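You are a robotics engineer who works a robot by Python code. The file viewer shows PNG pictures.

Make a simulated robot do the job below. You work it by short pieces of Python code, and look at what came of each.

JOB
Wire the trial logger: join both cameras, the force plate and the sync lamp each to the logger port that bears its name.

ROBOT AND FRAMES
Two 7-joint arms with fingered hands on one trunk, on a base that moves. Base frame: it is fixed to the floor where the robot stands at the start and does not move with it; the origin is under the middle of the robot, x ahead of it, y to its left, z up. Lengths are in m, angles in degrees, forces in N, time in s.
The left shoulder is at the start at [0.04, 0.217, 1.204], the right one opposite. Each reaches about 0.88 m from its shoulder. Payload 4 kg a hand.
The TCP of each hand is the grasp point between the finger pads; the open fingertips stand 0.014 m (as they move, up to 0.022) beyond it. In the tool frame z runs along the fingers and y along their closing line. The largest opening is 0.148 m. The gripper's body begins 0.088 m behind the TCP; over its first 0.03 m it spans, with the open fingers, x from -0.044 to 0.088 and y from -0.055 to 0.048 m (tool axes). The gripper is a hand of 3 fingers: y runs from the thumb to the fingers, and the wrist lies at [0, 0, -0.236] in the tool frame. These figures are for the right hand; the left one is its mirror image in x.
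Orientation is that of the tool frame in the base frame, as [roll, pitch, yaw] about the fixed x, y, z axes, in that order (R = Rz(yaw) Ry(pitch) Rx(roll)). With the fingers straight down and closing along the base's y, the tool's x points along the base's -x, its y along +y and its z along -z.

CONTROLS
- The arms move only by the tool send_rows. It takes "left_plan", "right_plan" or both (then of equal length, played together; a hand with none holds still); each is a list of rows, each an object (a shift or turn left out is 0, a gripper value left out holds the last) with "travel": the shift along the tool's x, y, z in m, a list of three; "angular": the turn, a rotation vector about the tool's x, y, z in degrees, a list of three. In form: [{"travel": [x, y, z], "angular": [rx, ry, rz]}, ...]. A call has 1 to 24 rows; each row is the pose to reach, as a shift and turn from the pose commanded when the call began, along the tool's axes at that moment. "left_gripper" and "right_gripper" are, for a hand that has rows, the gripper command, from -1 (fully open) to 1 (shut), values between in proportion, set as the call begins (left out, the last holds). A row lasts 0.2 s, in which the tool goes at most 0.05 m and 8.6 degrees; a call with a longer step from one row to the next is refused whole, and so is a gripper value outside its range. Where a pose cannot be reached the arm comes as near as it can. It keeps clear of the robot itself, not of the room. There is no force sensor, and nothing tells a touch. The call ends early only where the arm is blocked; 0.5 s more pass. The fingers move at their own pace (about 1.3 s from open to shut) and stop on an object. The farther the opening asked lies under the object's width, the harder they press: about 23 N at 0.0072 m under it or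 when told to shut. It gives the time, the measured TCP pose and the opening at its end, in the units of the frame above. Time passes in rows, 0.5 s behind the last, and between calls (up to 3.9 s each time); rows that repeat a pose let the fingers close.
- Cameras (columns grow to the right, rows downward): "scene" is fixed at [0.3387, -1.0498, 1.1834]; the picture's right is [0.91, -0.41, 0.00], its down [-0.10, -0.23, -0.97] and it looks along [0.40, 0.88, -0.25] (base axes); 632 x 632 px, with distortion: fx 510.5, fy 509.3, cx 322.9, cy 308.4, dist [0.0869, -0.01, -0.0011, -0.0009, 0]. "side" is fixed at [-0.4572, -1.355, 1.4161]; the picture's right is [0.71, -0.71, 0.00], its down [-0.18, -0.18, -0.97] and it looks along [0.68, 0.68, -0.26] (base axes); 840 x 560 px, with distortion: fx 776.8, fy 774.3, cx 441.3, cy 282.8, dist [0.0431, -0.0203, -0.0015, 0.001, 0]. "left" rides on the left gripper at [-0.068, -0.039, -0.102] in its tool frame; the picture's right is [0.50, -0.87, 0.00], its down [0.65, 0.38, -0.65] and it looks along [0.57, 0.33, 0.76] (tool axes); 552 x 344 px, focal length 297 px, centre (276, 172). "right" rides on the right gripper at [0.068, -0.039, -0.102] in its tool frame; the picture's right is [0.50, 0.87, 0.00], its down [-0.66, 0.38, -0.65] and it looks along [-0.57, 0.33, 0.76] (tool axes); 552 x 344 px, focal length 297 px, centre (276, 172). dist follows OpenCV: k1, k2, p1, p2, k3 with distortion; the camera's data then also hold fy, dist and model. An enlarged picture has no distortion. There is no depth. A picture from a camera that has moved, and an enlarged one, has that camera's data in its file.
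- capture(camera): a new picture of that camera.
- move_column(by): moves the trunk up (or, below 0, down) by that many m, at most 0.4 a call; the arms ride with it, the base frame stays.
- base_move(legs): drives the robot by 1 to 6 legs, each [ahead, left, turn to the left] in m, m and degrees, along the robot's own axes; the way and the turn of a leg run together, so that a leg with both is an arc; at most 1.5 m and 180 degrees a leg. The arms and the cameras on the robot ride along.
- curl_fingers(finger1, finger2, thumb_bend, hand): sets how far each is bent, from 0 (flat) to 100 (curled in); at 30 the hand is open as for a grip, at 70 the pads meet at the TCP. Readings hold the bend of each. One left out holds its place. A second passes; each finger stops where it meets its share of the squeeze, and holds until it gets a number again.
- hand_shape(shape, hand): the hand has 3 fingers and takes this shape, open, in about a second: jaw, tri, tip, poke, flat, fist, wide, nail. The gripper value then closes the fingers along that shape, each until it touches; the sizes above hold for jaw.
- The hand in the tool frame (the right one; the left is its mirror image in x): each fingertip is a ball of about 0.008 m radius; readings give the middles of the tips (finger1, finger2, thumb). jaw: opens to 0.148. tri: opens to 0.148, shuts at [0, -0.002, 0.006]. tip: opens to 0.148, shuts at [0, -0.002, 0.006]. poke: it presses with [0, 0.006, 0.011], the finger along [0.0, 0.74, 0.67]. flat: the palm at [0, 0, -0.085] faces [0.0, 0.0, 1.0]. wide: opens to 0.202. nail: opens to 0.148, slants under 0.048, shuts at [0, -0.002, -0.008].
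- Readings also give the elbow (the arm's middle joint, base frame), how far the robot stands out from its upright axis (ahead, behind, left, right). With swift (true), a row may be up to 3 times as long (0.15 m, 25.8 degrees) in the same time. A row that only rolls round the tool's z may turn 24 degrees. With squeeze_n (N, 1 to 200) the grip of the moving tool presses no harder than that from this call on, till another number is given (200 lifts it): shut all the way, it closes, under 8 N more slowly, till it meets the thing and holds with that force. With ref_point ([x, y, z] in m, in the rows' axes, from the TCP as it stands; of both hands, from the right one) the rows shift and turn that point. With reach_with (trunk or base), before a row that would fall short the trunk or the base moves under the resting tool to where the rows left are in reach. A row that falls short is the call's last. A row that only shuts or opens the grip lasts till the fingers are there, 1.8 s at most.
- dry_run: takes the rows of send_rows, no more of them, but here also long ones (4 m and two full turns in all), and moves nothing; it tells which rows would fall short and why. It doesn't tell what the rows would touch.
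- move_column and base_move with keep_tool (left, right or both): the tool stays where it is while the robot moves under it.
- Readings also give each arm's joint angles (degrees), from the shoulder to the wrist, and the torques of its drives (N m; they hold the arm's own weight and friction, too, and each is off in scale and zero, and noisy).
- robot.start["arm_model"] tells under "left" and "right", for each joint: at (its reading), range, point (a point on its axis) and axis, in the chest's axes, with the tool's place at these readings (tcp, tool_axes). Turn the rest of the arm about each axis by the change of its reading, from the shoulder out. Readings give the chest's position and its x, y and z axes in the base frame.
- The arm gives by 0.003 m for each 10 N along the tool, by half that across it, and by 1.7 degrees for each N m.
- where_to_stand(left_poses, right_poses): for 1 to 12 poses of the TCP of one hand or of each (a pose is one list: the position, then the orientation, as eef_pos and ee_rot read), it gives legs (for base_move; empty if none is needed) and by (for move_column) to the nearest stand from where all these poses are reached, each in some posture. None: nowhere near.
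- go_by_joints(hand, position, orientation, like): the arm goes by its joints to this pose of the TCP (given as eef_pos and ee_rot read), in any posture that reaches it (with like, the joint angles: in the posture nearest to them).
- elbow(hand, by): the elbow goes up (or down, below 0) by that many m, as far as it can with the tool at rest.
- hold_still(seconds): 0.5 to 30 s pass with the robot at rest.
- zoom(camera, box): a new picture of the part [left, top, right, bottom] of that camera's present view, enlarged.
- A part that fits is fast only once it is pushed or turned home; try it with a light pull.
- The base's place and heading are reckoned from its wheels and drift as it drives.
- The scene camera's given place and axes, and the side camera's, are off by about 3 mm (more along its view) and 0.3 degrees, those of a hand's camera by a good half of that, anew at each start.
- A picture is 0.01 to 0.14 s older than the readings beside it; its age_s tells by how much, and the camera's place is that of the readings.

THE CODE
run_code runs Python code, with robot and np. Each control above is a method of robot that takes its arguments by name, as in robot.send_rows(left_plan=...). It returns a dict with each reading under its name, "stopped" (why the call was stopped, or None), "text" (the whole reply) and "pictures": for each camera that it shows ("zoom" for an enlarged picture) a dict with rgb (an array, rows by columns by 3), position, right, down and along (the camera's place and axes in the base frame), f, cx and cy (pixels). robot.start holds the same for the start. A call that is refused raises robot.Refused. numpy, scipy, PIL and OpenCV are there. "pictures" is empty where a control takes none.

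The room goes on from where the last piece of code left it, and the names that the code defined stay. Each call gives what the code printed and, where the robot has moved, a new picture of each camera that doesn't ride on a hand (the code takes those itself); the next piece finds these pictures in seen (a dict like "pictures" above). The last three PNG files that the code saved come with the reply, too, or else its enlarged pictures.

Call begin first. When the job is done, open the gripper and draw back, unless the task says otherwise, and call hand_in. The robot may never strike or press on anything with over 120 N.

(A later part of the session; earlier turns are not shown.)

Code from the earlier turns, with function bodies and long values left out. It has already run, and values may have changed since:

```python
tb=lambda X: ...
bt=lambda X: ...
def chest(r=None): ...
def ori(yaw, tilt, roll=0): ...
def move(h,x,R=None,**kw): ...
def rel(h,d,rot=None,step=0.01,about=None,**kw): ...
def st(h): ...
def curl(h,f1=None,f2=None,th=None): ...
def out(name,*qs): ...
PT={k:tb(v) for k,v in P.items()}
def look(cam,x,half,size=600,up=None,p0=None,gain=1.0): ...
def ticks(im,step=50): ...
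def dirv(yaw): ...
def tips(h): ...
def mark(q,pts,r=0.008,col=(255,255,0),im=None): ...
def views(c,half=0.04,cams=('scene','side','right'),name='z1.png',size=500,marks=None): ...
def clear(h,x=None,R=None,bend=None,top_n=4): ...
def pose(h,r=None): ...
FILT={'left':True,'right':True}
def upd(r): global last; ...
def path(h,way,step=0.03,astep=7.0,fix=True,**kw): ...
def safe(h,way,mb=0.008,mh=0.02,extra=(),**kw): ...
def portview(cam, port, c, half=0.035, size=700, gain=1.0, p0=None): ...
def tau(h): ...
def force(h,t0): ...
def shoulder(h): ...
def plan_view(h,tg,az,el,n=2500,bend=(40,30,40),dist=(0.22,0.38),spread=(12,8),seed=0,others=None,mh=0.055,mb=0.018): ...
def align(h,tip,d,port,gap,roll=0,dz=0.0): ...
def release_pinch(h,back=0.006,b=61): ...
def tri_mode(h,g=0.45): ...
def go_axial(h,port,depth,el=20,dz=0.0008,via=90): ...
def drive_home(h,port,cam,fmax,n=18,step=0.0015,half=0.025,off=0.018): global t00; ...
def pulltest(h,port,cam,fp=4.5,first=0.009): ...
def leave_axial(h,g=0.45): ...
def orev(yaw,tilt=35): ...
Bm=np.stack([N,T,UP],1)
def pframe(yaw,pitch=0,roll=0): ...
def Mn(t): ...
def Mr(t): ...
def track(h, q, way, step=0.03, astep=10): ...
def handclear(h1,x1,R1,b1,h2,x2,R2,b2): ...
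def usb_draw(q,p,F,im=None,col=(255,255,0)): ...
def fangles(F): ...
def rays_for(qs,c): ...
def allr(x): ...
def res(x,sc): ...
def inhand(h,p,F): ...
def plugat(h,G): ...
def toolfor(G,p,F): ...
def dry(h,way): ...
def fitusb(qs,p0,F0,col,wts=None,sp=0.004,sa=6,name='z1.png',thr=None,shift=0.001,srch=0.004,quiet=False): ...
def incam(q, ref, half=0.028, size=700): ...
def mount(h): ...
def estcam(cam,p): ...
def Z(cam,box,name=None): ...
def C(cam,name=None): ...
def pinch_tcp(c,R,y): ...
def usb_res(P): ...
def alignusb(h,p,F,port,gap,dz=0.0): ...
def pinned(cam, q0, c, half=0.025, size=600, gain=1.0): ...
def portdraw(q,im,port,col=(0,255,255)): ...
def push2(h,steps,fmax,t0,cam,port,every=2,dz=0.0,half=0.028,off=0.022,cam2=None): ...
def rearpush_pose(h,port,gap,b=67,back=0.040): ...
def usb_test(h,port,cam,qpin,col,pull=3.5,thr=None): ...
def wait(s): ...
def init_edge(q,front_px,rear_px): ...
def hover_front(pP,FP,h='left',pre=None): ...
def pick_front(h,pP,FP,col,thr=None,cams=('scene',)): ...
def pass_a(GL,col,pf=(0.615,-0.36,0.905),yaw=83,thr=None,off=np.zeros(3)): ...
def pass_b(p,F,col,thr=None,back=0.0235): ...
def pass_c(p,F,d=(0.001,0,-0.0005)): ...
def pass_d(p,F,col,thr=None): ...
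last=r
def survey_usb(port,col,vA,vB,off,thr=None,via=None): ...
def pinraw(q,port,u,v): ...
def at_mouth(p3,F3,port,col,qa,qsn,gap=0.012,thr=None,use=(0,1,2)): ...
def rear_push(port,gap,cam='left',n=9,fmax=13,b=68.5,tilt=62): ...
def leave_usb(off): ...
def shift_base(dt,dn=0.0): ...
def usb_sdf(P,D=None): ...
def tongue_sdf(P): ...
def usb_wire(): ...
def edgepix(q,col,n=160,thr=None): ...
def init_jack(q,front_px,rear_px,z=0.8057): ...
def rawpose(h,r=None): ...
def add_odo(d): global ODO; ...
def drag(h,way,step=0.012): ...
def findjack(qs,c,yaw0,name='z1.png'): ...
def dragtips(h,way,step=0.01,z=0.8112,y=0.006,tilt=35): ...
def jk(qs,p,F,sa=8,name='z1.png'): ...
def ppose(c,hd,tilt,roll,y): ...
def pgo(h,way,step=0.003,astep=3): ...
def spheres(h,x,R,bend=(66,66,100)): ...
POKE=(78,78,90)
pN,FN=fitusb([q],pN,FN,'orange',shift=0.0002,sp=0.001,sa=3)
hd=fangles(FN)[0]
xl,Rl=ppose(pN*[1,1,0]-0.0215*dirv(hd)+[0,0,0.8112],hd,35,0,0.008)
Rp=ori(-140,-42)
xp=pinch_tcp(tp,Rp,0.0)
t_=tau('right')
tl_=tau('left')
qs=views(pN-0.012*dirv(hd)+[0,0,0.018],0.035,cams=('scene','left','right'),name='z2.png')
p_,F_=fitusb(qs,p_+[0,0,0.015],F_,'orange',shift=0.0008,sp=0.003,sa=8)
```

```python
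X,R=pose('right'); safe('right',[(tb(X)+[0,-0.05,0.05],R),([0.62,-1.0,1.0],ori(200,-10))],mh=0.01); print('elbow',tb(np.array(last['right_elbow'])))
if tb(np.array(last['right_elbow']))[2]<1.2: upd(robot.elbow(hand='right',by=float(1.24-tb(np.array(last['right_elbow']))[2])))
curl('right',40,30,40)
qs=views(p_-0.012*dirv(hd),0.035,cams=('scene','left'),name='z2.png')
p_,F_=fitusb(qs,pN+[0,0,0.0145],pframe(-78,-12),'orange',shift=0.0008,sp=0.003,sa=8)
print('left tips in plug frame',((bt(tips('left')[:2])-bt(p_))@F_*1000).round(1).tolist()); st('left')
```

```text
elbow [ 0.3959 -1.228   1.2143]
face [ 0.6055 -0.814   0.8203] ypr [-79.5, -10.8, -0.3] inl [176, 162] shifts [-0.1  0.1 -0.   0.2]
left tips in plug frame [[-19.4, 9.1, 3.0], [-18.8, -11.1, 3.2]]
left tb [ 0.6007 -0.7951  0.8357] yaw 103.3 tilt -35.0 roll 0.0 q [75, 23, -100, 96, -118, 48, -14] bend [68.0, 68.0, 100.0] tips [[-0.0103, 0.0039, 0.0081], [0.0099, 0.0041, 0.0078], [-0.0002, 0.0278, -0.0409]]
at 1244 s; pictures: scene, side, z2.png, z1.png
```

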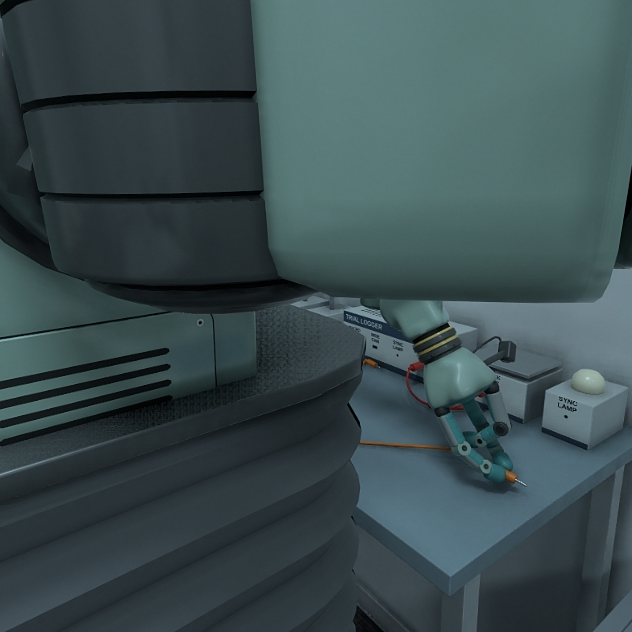

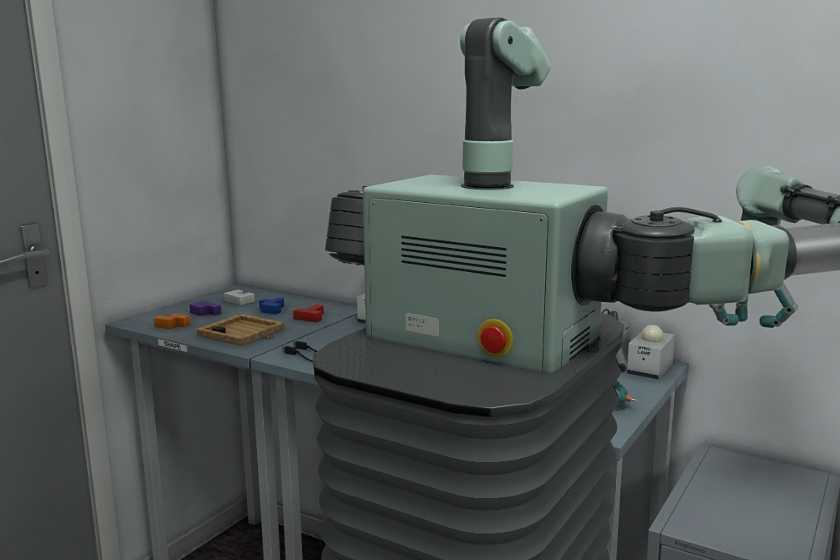

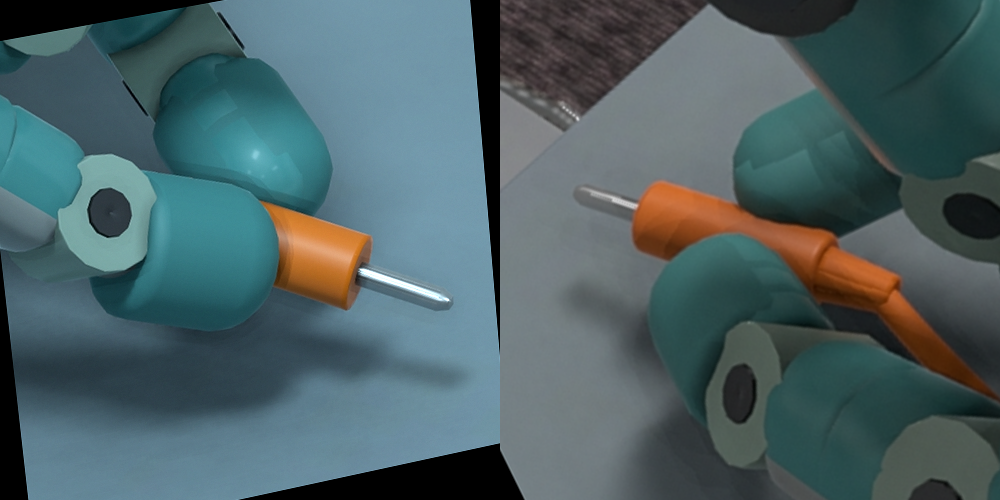

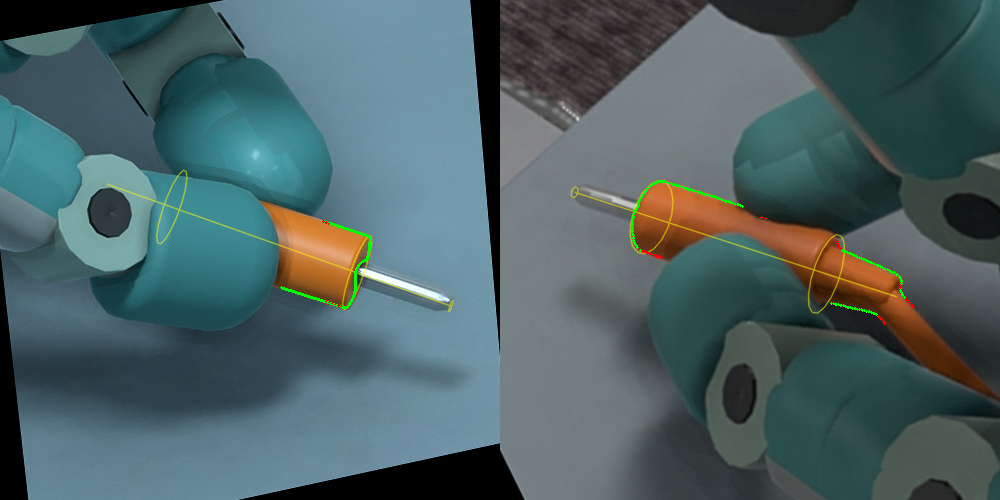

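```python
ya,pa,_=fangles(F_); GL=inhand('left',p_,pframe(ya,pa,0)); port='sync_dev'; pt=PT[port]; st('right')
w1=toolfor(GL,[0.63,-0.815,0.86],pframe(-60,-6)); w2=toolfor(GL,[0.68,-0.80,0.862],pframe(-25,-2)); w3=toolfor(GL,[0.725,-0.785,0.85],pframe(0,0)); w4=toolfor(GL,pt-[0.03,0,0],Bm)
print(clear('left',*toolfor(GL,pt-[0.002,0,0],Bm),top_n=4))
upd(robot.elbow(hand='left',by=0.05)); print('elbow',tb(np.array(last['left_elbow'])))
dry('left',[w1,w2,w3,w4,toolfor(GL,pt,Bm)])
```

```text
right tb [ 0.6193 -1.0005  1.0004] yaw -159.8 tilt -10.0 roll 0.0 q [93, 51, -88, 107, 119, -103, -112] bend [64.0, 65.0, 34.0] tips [[0.0262, 0.0155, -0.0138], [-0.0235, 0.0139, -0.0131], [0.0002, -0.0402, 0.0093]]
[(('f20', 'sync'), np.float64(16.5)), (('f10', 'sync'), np.float64(17.5)), (('th2', 'sync'), np.float64(22.5)), (('f21', 'sync'), np.float64(28.6))]
elbow [ 0.4862 -0.4267  1.1613]
left 8 every row is in reach
left fingertips at the last pose, as now bent (base frame): [[0.929, -0.568, 0.843], [0.935, -0.587, 0.843], [0.882, -0.592, 0.86]]
at 1245 s; pictures: scene, side
```

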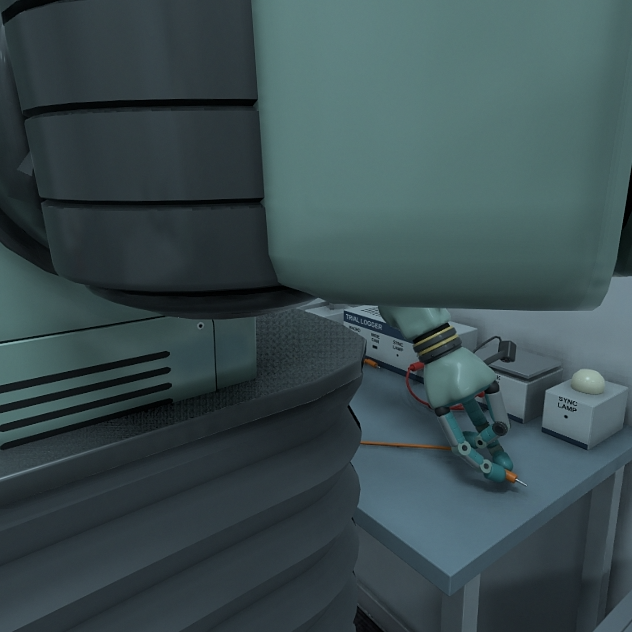

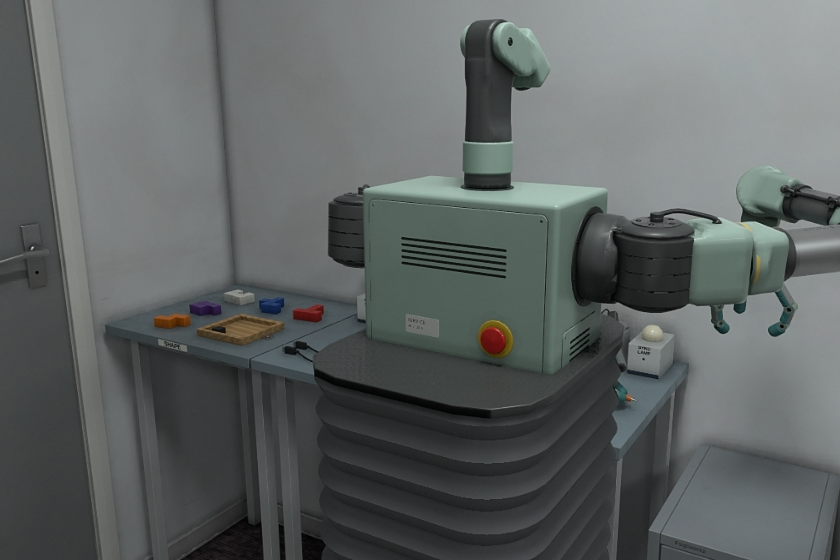

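```python
safe('left',[w1,w2,w3,w4],step=0.012,astep=4); st('left'); st('right')
tg=[pt-[0.002,0,0],pt-[0.018,0,0],pt-[0.033,0,0]]
vA=plan_view('right',tg,72,-22,bend=(40,30,40))
vB=plan_view('right',tg,55,-55,bend=(40,30,40))
ql_=portview('left',port,pt-[0.022,0,0],0.035,600); qsn=portview('scene',port,pt-[0.022,0,0],0.035,600,gain=1.4); out('z1.png',ql_,qsn)
```

```text
left tb [ 0.7285 -0.7862  0.8516] yaw -177.1 tilt -45.7 roll 0.3 q [89, -2, -124, 83, 63, -76, -44] bend [69.0, 70.0, 100.0] tips [[-0.0065, 0.0043, 0.0058], [0.0065, 0.0041, 0.0056], [0.0003, 0.0272, -0.0391]]
right tb [ 0.6191 -1.0007  1.0008] yaw -159.8 tilt -10.0 roll 0.0 q [94, 51, -88, 106, 120, -104, -112] bend [40.0, 30.0, 38.0] tips [[0.0551, 0.0314, 0.0052], [-0.0713, 0.0405, 0.0055], [-0.0005, -0.0644, 0.0057]]
view [72.012, -22.552, 0.29, 19.335, 0.043, 0.071, 0.019, 0.009] [ 0.725  -0.9421  0.8813] 125 [ 81.  36. -90.  72. 116. -78. -70.]
view [60.621, -54.818, 0.337, -2.916, 0.095, 0.069, 0.019, 0.01] [ 0.7232 -0.9063  1.0094] 101 [ 103.   17. -109.   57.  142. -105.  -30.]
left port seen 4.6 4.4 shift mm [ 0.5596 -1.8734  1.592 ]
scene port seen 4.7 4.5 shift mm [-0.0669  0.0864 -0.0574]
at 1253 s; pictures: scene, side, z1.png
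```

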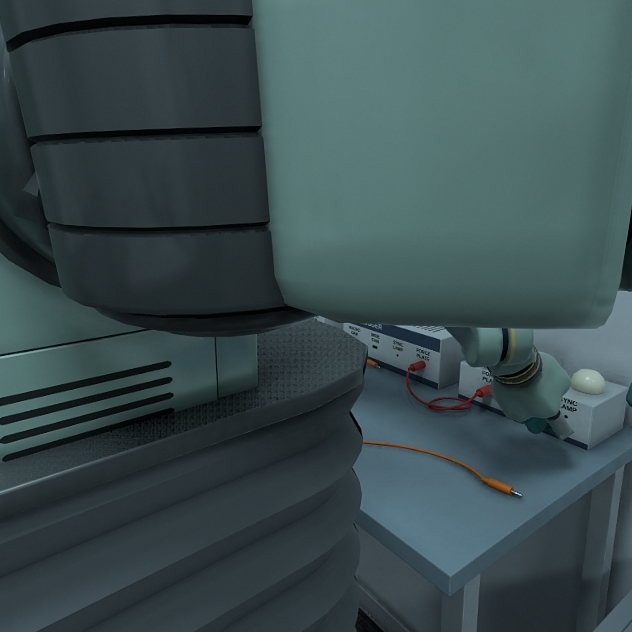

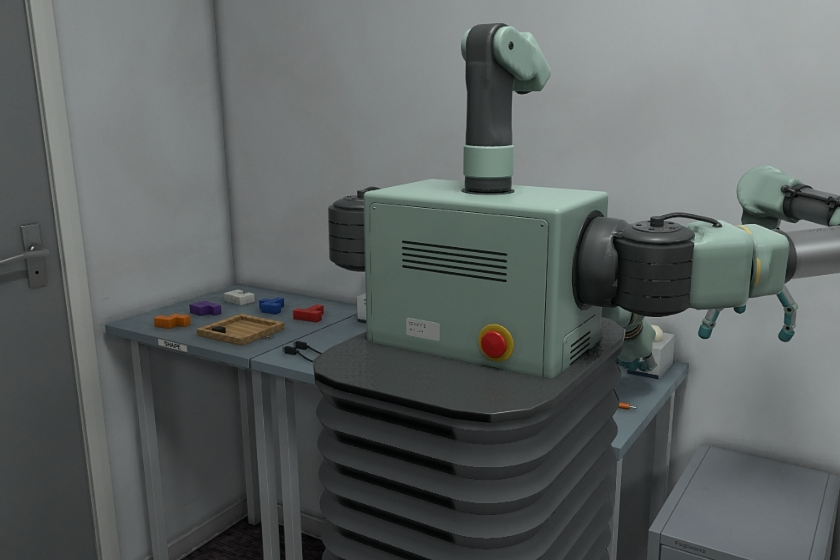

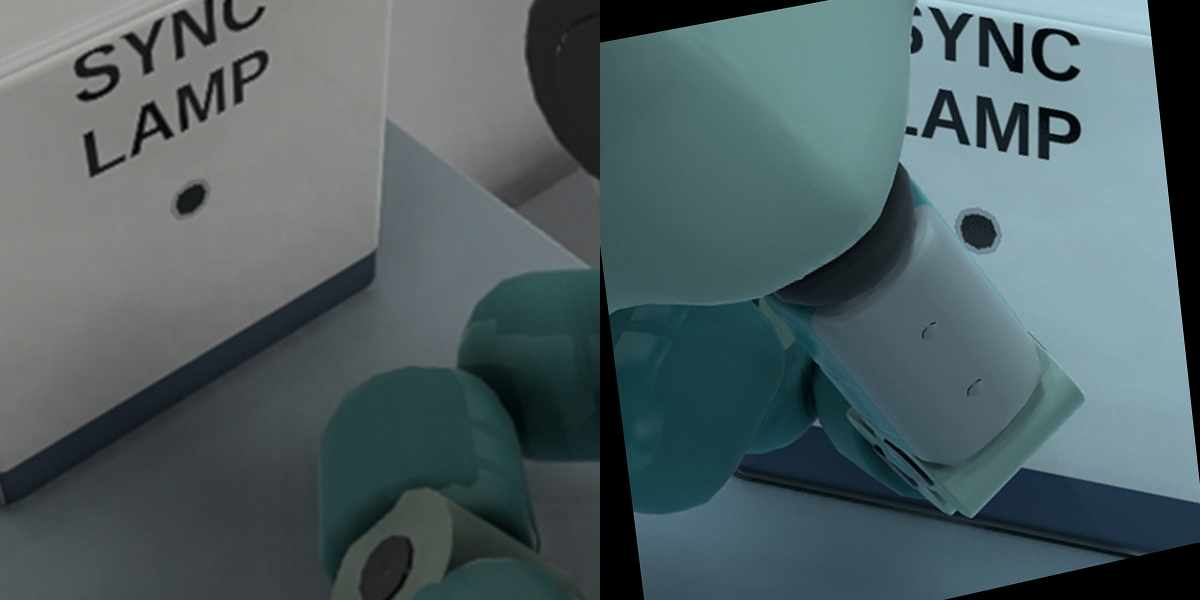

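```python
q=look('scene',pN-0.012*dirv(hd),0.04,600,gain=1.4); out('z2.png',ticks(q['rgb'].copy()))
curl('left',63,63)
way=[([0.68,-0.78,0.88],orev(-15,42)),([0.62,-0.78,0.89],orev(-50,35)),(xl+[0,0,0.05],Rl),(xl,Rl)]
print(track('left',np.array(last['left_joint angles'],float),way)); dry('left',way); print(tb(chest()[0]),tb(np.array(last['left_elbow'])))
```

```text
(None, 0, 0, 0)
left 6 every row is in reach
left fingertips at the last pose, as now bent (base frame): [[0.792, -0.612, 0.809], [0.76, -0.628, 0.809], [0.758, -0.585, 0.835]]
[ 0.1064 -0.7488  1.1939] [ 0.5027 -0.5651  1.1725]
at 1254 s; pictures: scene, side, z2.png
```

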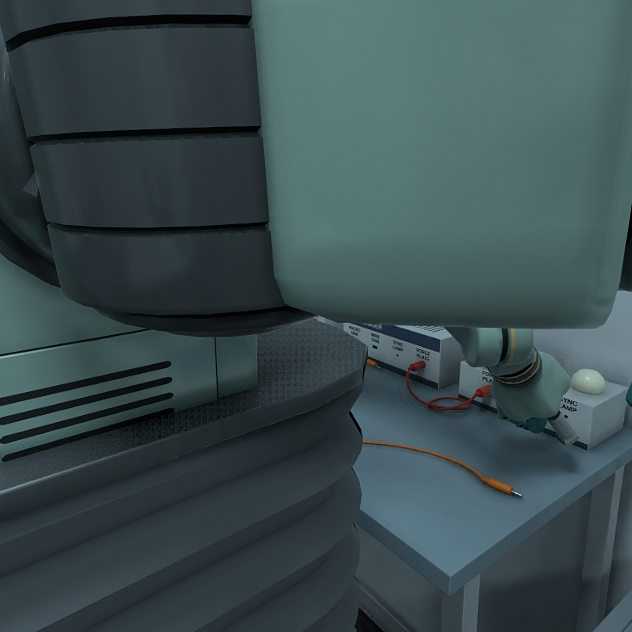

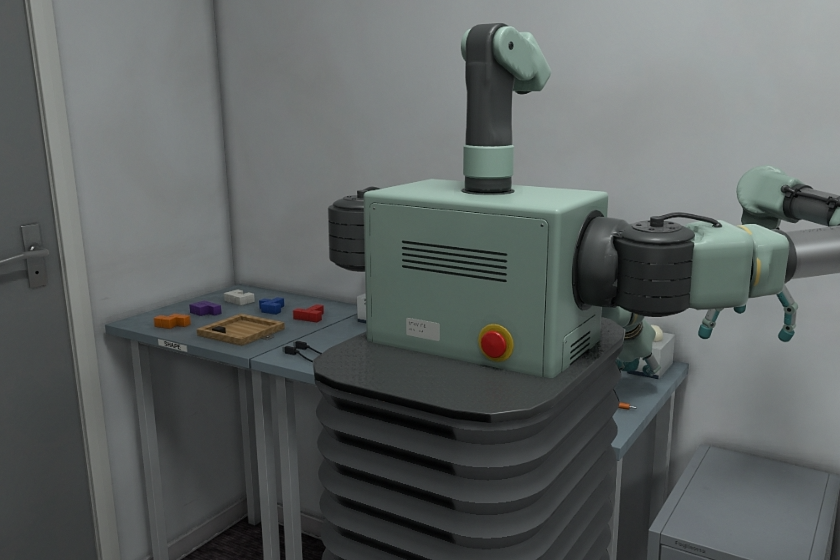

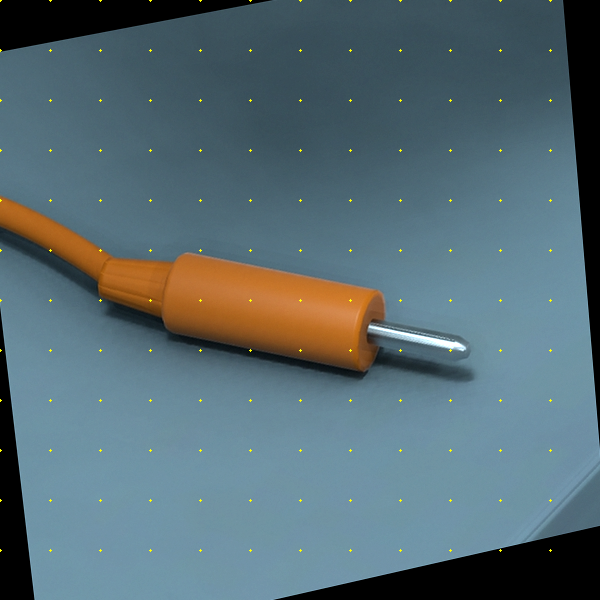

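```python
p0,F0=init_jack(q,(372,330),(172,295),z=0.806)
pN,FN=fitusb([q,look('side',pN,0.04,500,gain=1.3)],p0,F0,'orange',shift=0.0002,sp=0.001,sa=3); pN[2]=0.806; hd=fangles(FN)[0]
def lever_poses(pN,hd,a,tilt=33,back=0.0235,ptilt=42,lat=0.002):
    xl,Rl=ppose(pN*[1,1,0]-back*dirv(hd)+[0,0,0.8108],hd,tilt,0,0.0078)
    Rp=ori(a,-ptilt); xp=pinch_tcp(pN*[1,1,0]+0.0142*dirv(hd)+lat*dirv(a)+[0,0,0.8125],Rp,0.0)
    return xl,Rl,xp,Rp
xl,Rl,xp,Rp=lever_poses(pN,hd,-140); print(handclear('left',xl,Rl,(65,65,100),'right',xp,Rp,POKE))
safe('left',[([0.68,-0.78,0.88],orev(-15,42)),([0.62,-0.78,0.89],orev(-50,35)),(xl+[0,0,0.05],Rl)],step=0.02,astep=5); st('left'); print('elbow',tb(np.array(last['left_elbow'])))
upd(robot.hand_shape(shape='poke',hand='right')); wait(1.0); st('right')
dry('left',[([0.62,-0.80,0.875],orev(-60,40)),([0.68,-0.79,0.875],orev(-25,45)),([0.745,-0.785,0.85],orev(0,47))])
```

```text
Traceback (most recent call last):
  File "code221", line 2, in <module>
    pN,FN=fitusb([q,look('side',pN,0.04,500,gain=1.3)],p0,F0,'orange',shift=0.0002,sp=0.001,sa=3); pN[2]=0.806; hd=fangles(FN)[0]
          ~~~~~~^^^^^^^^^^^^^^^^^^^^^^^^^^^^^^^^^^^^^^^^^^^^^^^^^^^^^^^^^^^^^^^^^^^^^^^^^^^^^^^^^
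  File "code11", line 77, in out
    Image.fromarray(np.hstack([q['rgb'] if isinstance(q,dict) else q for q in qs])).save(name)
                    ~~~~~~~~~^^^^^^^^^^^^^^^^^^^^^^^^^^^^^^^^^^^^^^^^^^^^^^^^^^^^^
ValueError: all the input array dimensions except for the concatenation axis must match exactly, but along dimension 0, the array at index 0 has size 600 and the array at index 1 has size 500
at 1254 s; pictures: 2236_zoom.png
```

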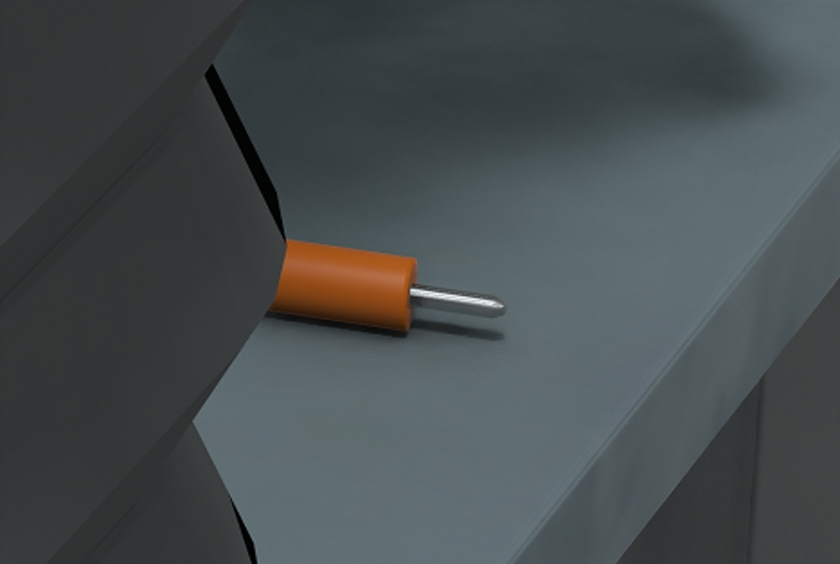

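```python
pN,FN=fitusb([q],p0,F0,'orange',shift=0.0002,sp=0.001,sa=3); pN[2]=0.806; hd=fangles(FN)[0]
def lever_poses(pN,hd,a,tilt=33,back=0.0235,ptilt=42,lat=0.002):
    xl,Rl=ppose(pN*[1,1,0]-back*dirv(hd)+[0,0,0.8108],hd,tilt,0,0.0078)
    Rp=ori(a,-ptilt); xp=pinch_tcp(pN*[1,1,0]+0.0142*dirv(hd)+lat*dirv(a)+[0,0,0.8125],Rp,0.0)
    return xl,Rl,xp,Rp
xl,Rl,xp,Rp=lever_poses(pN,hd,-140); print(handclear('left',xl,Rl,(65,65,100),'right',xp,Rp,POKE))
safe('left',[([0.68,-0.78,0.88],orev(-15,42)),([0.62,-0.78,0.89],orev(-50,35)),(xl+[0,0,0.05],Rl)],step=0.02,astep=5); st('left'); print('elbow',tb(np.array(last['left_elbow'])))
upd(robot.hand_shape(shape='poke',hand='right')); wait(1.0); st('right')
dry('left',[([0.62,-0.80,0.875],orev(-60,40)),([0.68,-0.79,0.875],orev(-25,45)),([0.745,-0.785,0.85],orev(0,47))])
```

```text
face [ 0.6006 -0.8132  0.8059] ypr [-79.1, -1.3, -0.1] inl [187] shifts [-0. -0.]
(np.float64(0.0127), 'th2', 'th2')
left tb [ 0.5976 -0.7936  0.8701] yaw 101.0 tilt -33.0 roll 0.0 q [90, 21, -114, 98, 96, -39, -171] bend [63.0, 63.0, 100.0] tips [[-0.0181, 0.0111, 0.0057], [0.0182, 0.0108, 0.0052], [0.0002, 0.0285, -0.0385]]
elbow [ 0.4879 -0.4226  1.1838]
right tb [ 0.6189 -1.0008  1.0008] yaw -159.7 tilt -10.0 roll 0.0 q [93, 51, -87, 106, 120, -104, -112] bend [78.0, 78.0, 90.0] tips [[0.0172, 0.0089, -0.032], [-0.0171, 0.0087, -0.0321], [-0.0004, 0.0, 0.0061]]
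left 6 every row is in reach
left fingertips at the last pose, as now bent (base frame): [[0.907, -0.563, 0.839], [0.916, -0.598, 0.839], [0.869, -0.591, 0.856]]
at 1261 s; pictures: scene, side, z1.png
```

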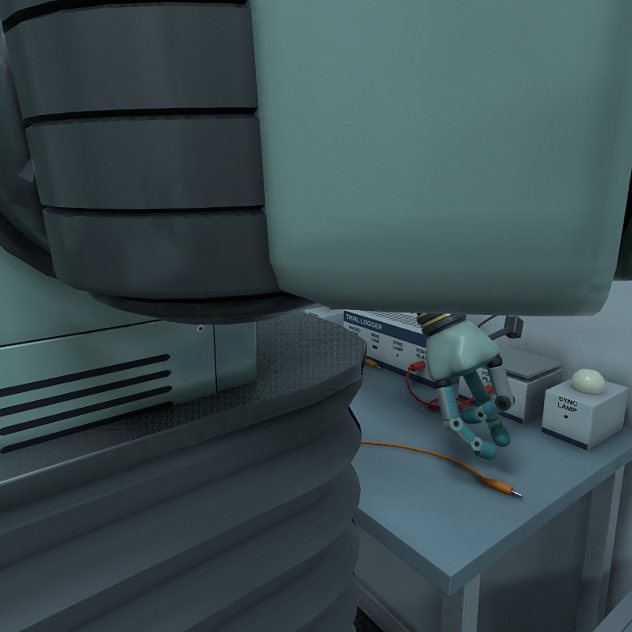

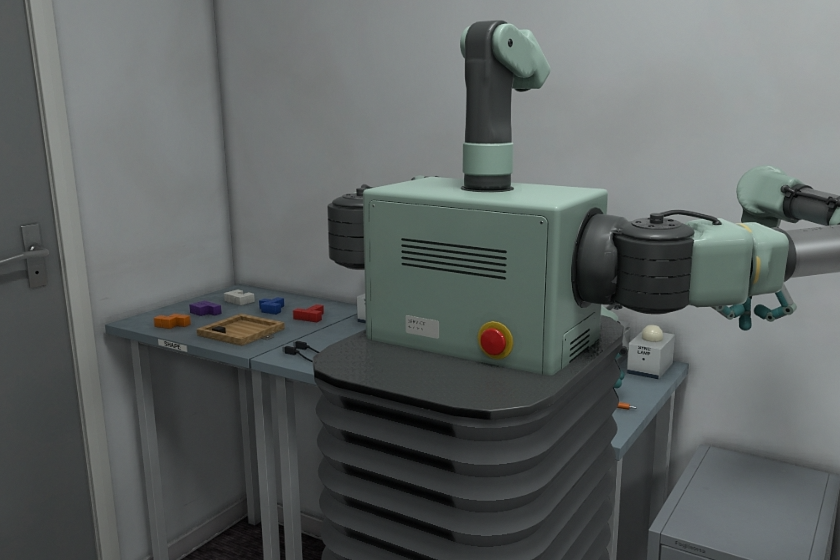

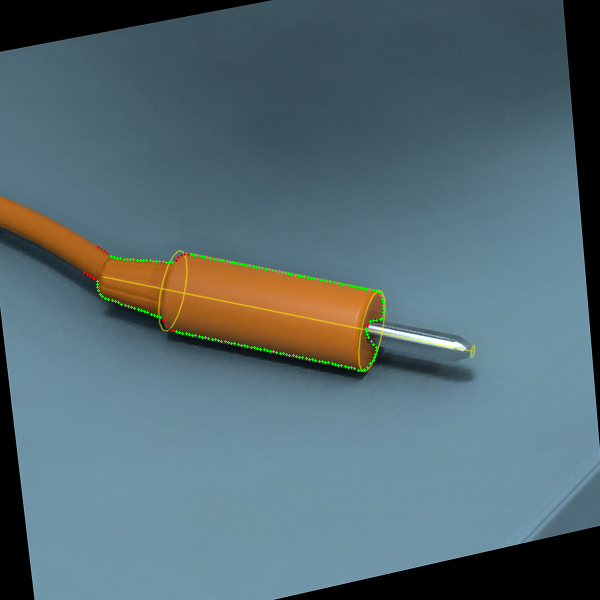

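```python
curl('left',64.5,64.5)
path('left',[(xl+[0,0,0.014],Rl)],step=0.01); move('left',xl+[0,0,0.003],Rl,step=0.004); st('left')
qs=views(pN-0.016*dirv(hd),0.035,cams=('scene','left'),name='z2.png')
p_,F_=fitusb(qs,pN,pframe(hd),'orange',shift=0.002,sp=0.0002,sa=1)
print('left tips in plug frame',((bt(tips('left')[:2])-bt(p_))@F_*1000).round(1).tolist())
out('z2.png',*[mark(q,tips('left')[:2],0.007,im=mark(q,[pN+0.0138*dirv(hd),pN],0.0004)) for q in qs])
```

```text
left tb [ 0.5963 -0.7934  0.8231] yaw 100.8 tilt -33.0 roll -0.2 q [73, 23, -97, 96, 89, -52, -171] bend [64.0, 64.0, 100.0] tips [[-0.0164, 0.0091, 0.0067], [0.016, 0.0099, 0.0063], [0.0002, 0.0285, -0.0385]]
face [ 0.6006 -0.8132  0.806 ] ypr [-80.2, -0.4, -0.0] inl [209, 143] shifts [ 0.1 -0.  -0.4  0.2]
left tips in plug frame [[-24.5, 15.5, 6.4], [-24.7, -16.9, 6.2]]
at 1265 s; pictures: scene, side, z1.png, z2.png
```

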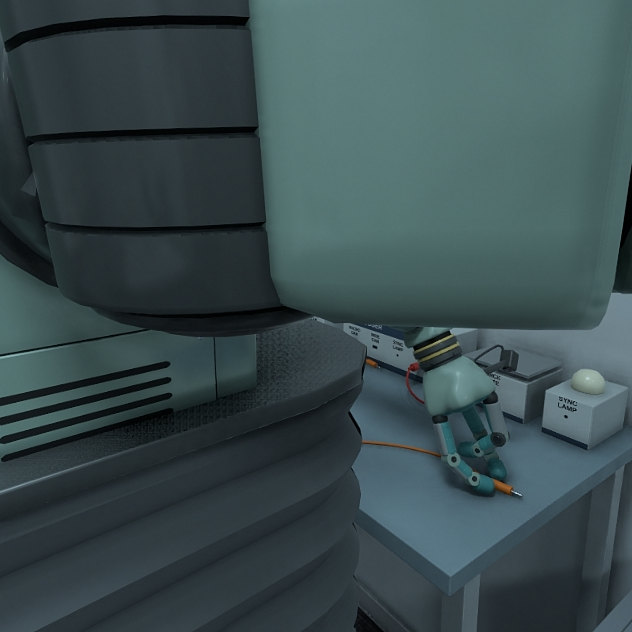

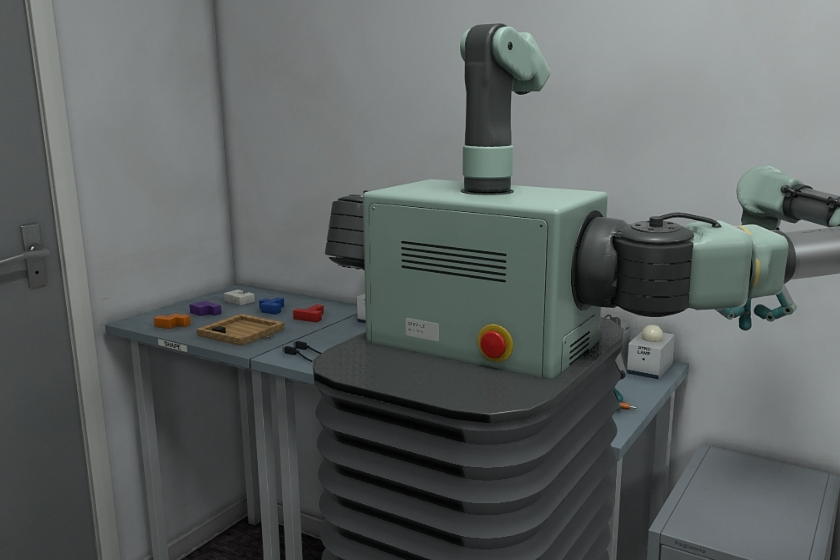

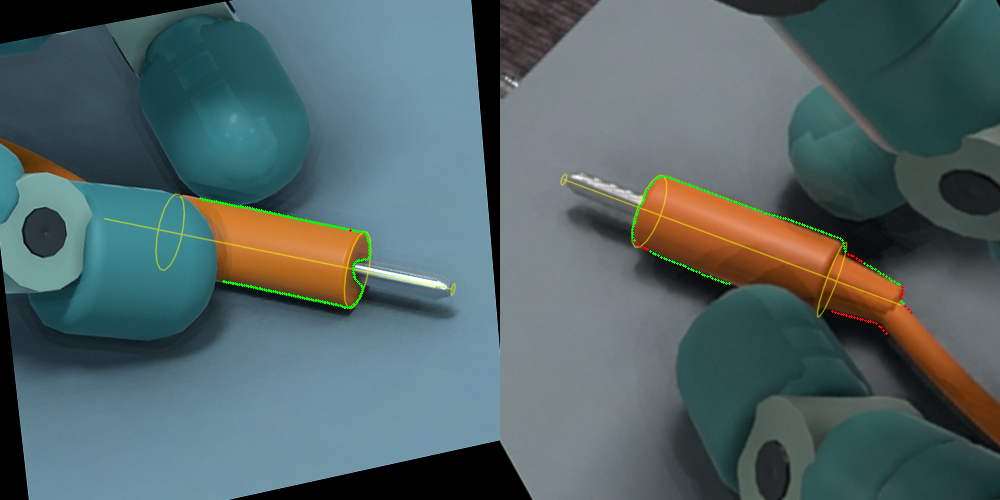

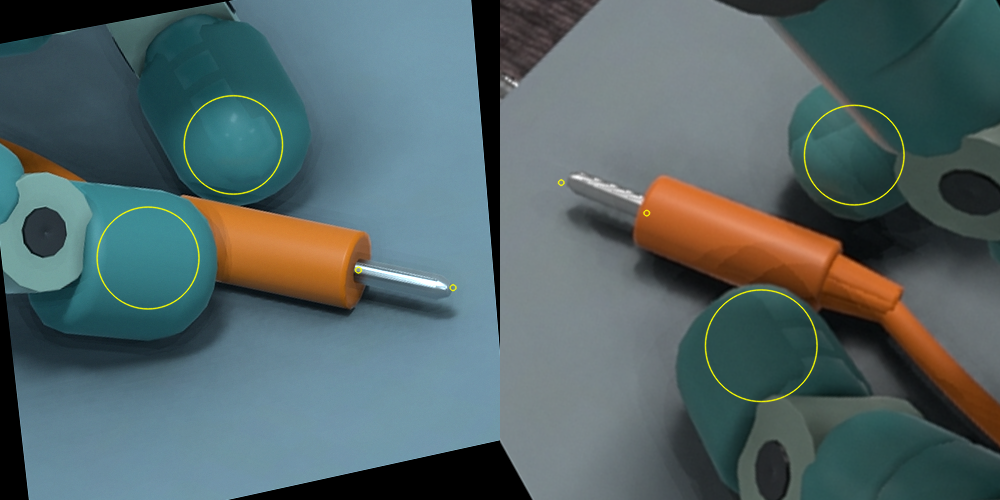

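```python
hd=-79.8; xl,Rl,xp,Rp=lever_poses(pN,hd,-140)
FILT['left']=False; rel('left',0.0015*dirv(hd)+0.0006*dirv(hd+90)+[0,0,-0.001])
safe('right',[(xp+[0,-0.06,0.10],Rp),(xp+[0,-0.015,0.03],Rp)],mh=0.012); move('right',xp+[0,0,0.012],Rp,step=0.01); move('right',xp+[0,0,0.005],Rp,step=0.004); st('right')
FILT['right']=False; t_=tau('right'); ims=[]; c=pN-0.008*dirv(hd)
for dz in (0.003,0.002,0.0012,0.001):
    rel('right',[0,0,-dz],step=0.0015); print(tips('right')[2],force('right',t_),tb(rawpose('right')[0]-pose('right')[0]))
    ims.append(look('left',c,0.032,380,gain=1.3)['rgb'])
out('z3.png',*ims)
def levfit(p,F,cams=('scene','left'),h='left'):
    qs=views(p-0.016*tb(F[:,0]),0.035,cams=cams,name='z2.png')
    p,F=fitusb(qs,p,F,'orange',shift=0.0005,sp=0.002,sa=8); ya,pa,_=fangles(F); F=pframe(ya,pa)
    print('tips in plug frame',((bt(tips(h)[:2])-bt(p))@F*1000).round(1).tolist(),'z',tips(h)[:2,2]); return p,F
p_,F_=levfit(pN,pframe(hd,-12))
```

```text
right tb [ 0.5984 -0.8311  0.8222] yaw -140.0 tilt -42.0 roll -0.0 q [51, 43, -79, 118, 48, -64, -121] bend [78.0, 78.0, 90.0] tips [[0.0172, 0.0089, -0.032], [-0.0171, 0.0087, -0.0321], [-0.0004, 0.0, 0.0061]]
[ 0.6013 -0.8282  0.8146] [ 0.1 -0.2 -0.2] [0.0011 0.0006 0.0005]
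[ 0.6013 -0.8282  0.8126] [ 1.3  0.5 -0.9] [-0.0013 -0.0004  0.0007]
[ 0.6013 -0.8282  0.8114] [ 0.4 -0.4 -0.1] [-0.0015  0.0006  0.0009]
[ 0.6013 -0.8282  0.8104] [ 0.2 -0.3 -0.1] [-0.0006  0.0001 -0.0002]
face [ 0.5996 -0.8127  0.8061] ypr [-81.3, -13.7, -0.3] inl [61, 177] shifts [ 0.3 -0.2  0.3 -0. ]
tips in plug frame [[-23.3, 16.6, -0.0], [-22.9, -15.8, -0.1]] z [0.8116 0.8114]
at 1275 s; pictures: scene, side, z3.png, z2.png, z1.png
```

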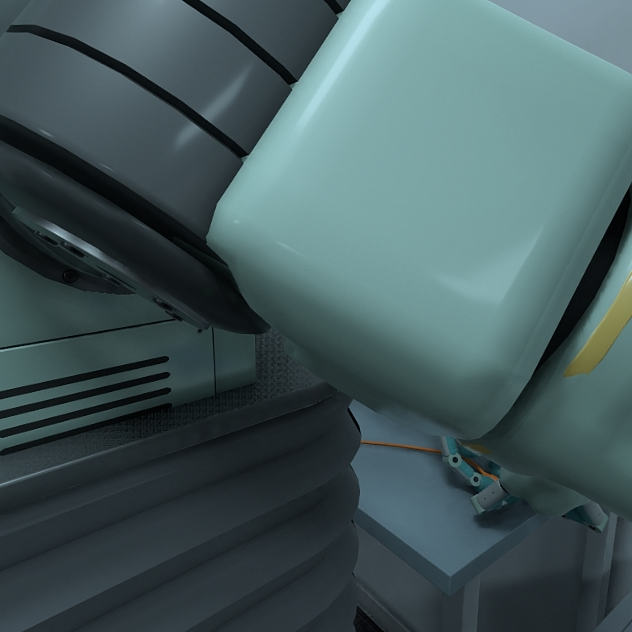

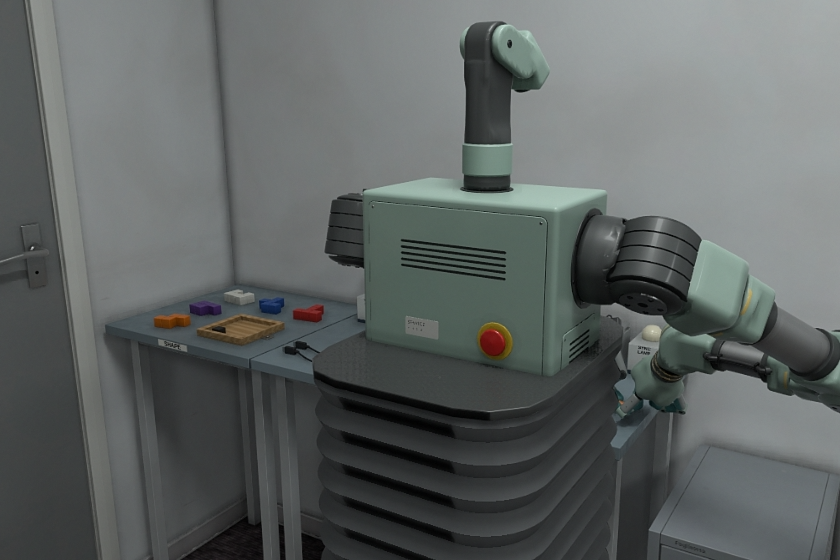

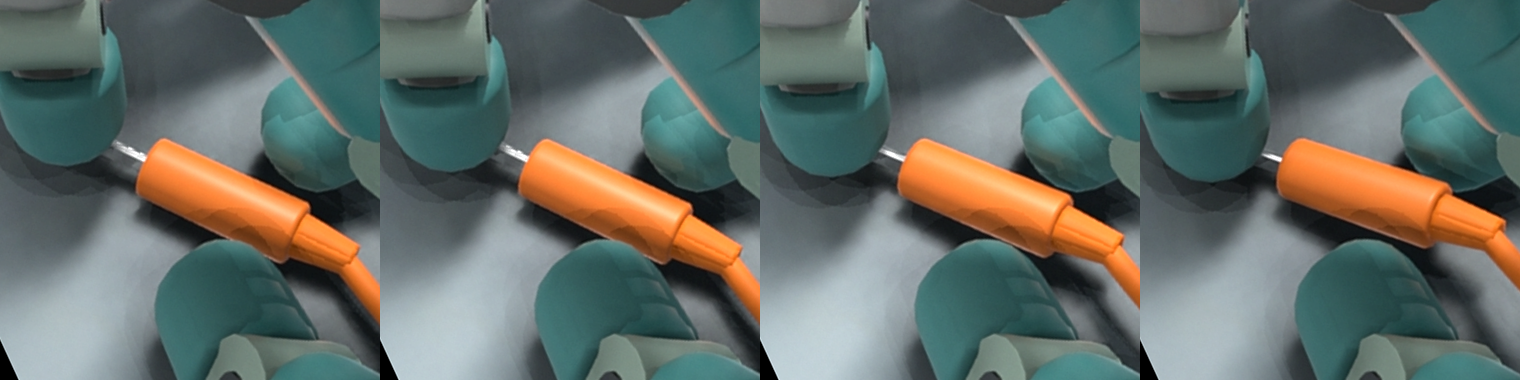

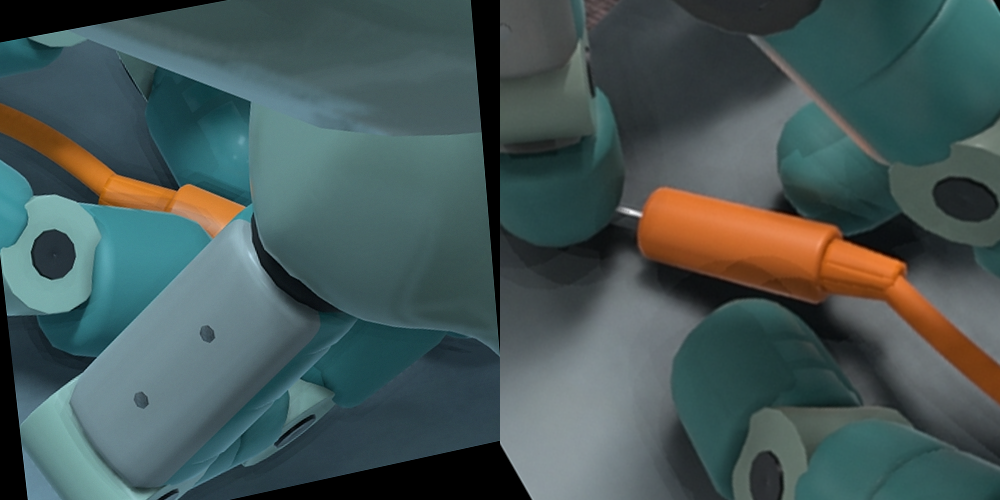

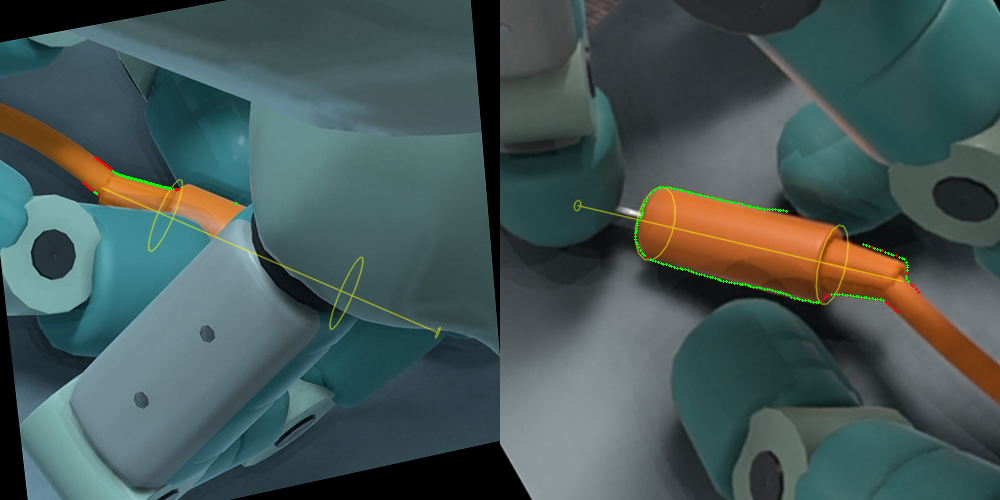

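```python
rel('right',[0,0,-0.0005]); print(force('right',t_))
curl('left',65.5,65.5); rel('left',-0.0006*dirv(hd)+0.0004*dirv(hd-90)); tl_=tau('left')
for i in range(6):
    rel('left',[0,0,-0.0006]); F=force('left',tl_); print(tips('left')[:2,2],F,last['left_fingertips'][:2],tb(rawpose('left')[0]-pose('left')[0]))
    if F[2]>2.0 or tips('left')[:2,2].mean()<0.8092: break
p_,F_=levfit(p_,F_)
```

```text
[ 1.8  0.7 -1.3]
[0.812  0.8122] [-0.5  0.4 -0. ] [[-0.0155, 0.0087, 0.0057], [0.0158, 0.0081, 0.0058]] [0.0002 0.0003 0.0005]
[0.8114 0.8116] [-1.2  2.2  1.9] [[-0.0155, 0.0087, 0.0057], [0.0158, 0.0081, 0.0058]] [-0.0008  0.0007  0.0003]
[0.8108 0.811 ] [-0.9  1.6  1.4] [[-0.0155, 0.0087, 0.0057], [0.0158, 0.0081, 0.0058]] [-0.0006  0.0005  0.001 ]
[0.8102 0.8104] [-1.8  2.   2.3] [[-0.0155, 0.0087, 0.0057], [0.0158, 0.0081, 0.0058]] [0.0009 0.0001 0.0014]
face [ 0.5976 -0.8087  0.8047] ypr [-86.1, -7.5, -0.9] inl [23, 131] shifts [ 1.2 -0.1  0.9 -0. ]
tips in plug frame [[-21.1, 14.9, 2.8], [-16.8, -16.1, 3.5]] z [0.8102 0.8104]
at 1279 s; pictures: scene, side, z2.png, z1.png
```

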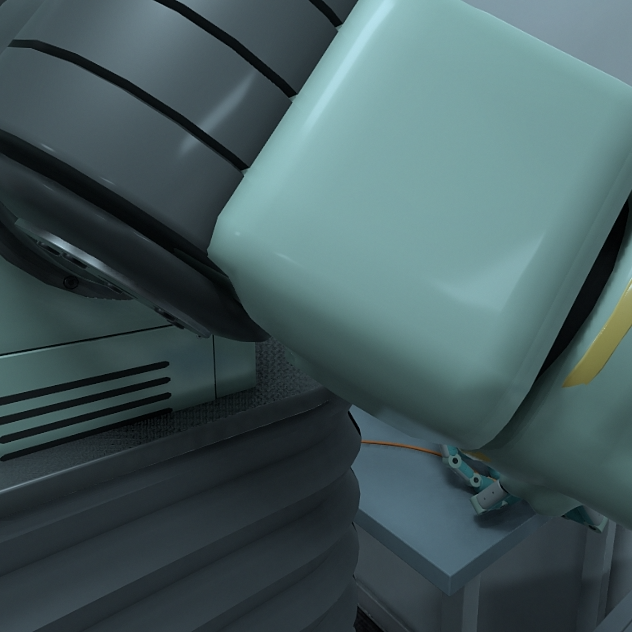

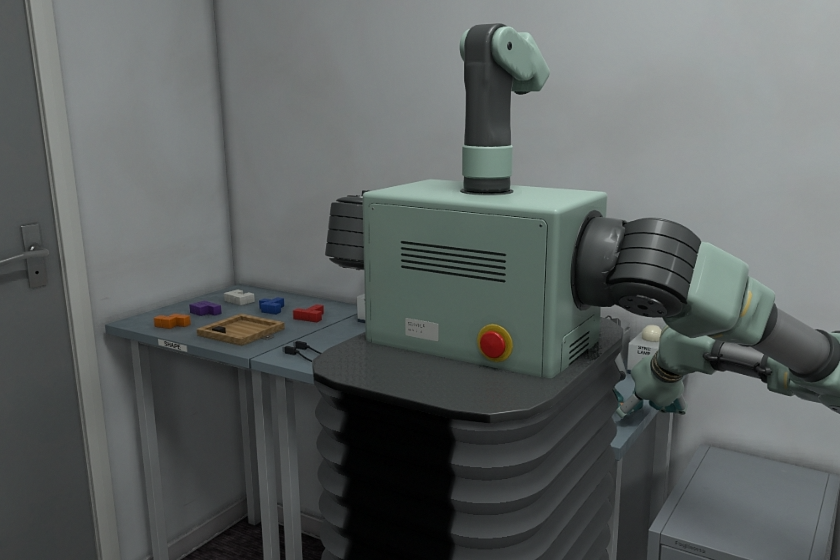

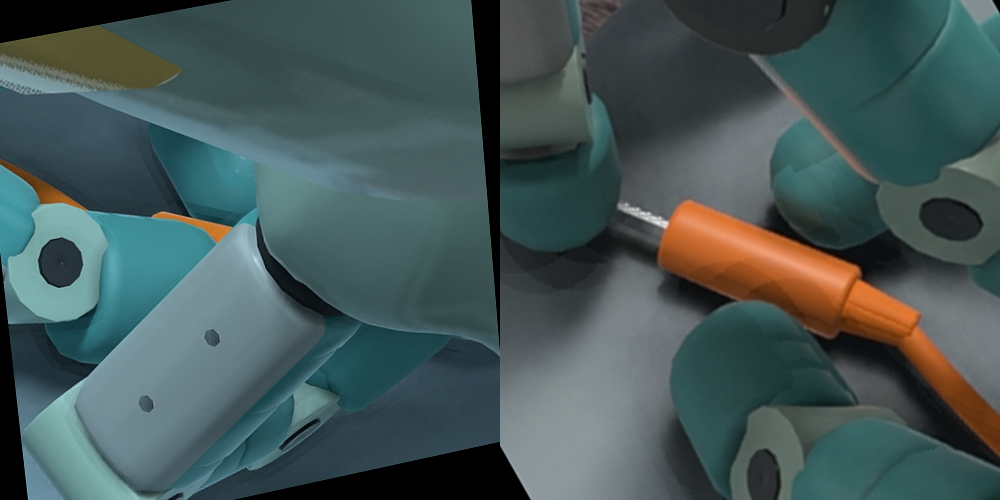

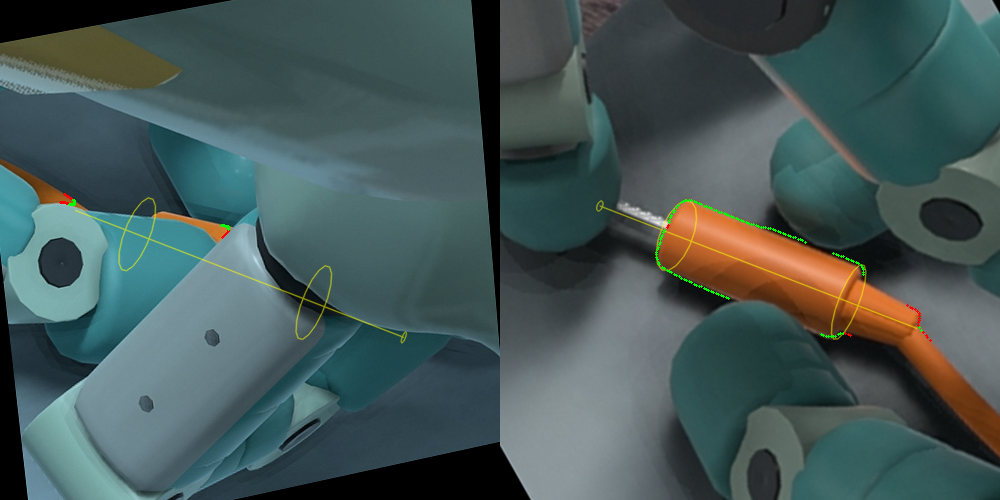

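```python
rel('right',0.002*dirv(hd)+[0,0,0.008],step=0.004); FILT['right']=True; rel('right',0.02*dirv(hd)+[0,0,0.012],step=0.01)
upd(robot.elbow(hand='right',by=0.08)); print(tb(np.array(last['right_elbow']))); st('right')
qs=views(pN-0.018*dirv(hd),0.035,cams=('scene','left'),name='z2.png')
p_,F_=fitusb(qs,pN-0.004*dirv(hd),pframe(hd),'orange',shift=0.0005,sp=0.002,sa=4)
print('tips in plug frame',((bt(tips('left')[:2])-bt(p_))@F_*1000).round(1).tolist(),tb(rawpose('left')[0]-pose('left')[0]))
```

```text
[ 0.4065 -1.2031  1.1164]
right tb [ 0.6019 -0.8522  0.835 ] yaw -139.9 tilt -42.1 roll -0.0 q [75, 46, -109, 120, 39, -50, -104] bend [78.0, 78.0, 88.0] tips [[0.0172, 0.0089, -0.032], [-0.0171, 0.0087, -0.0321], [0.0002, 0.0004, 0.0056]]
face [ 0.5989 -0.8094  0.8061] ypr [-83.3, -0.8, -0.0] inl [70, 133] shifts [ 0.1 -0.1  0.1  0.1]
tips in plug frame [[-20.6, 14.8, 3.8], [-17.8, -16.4, 4.0]] [0.001  0.0001 0.0013]
at 1282 s; pictures: scene, side, z2.png, z1.png
```

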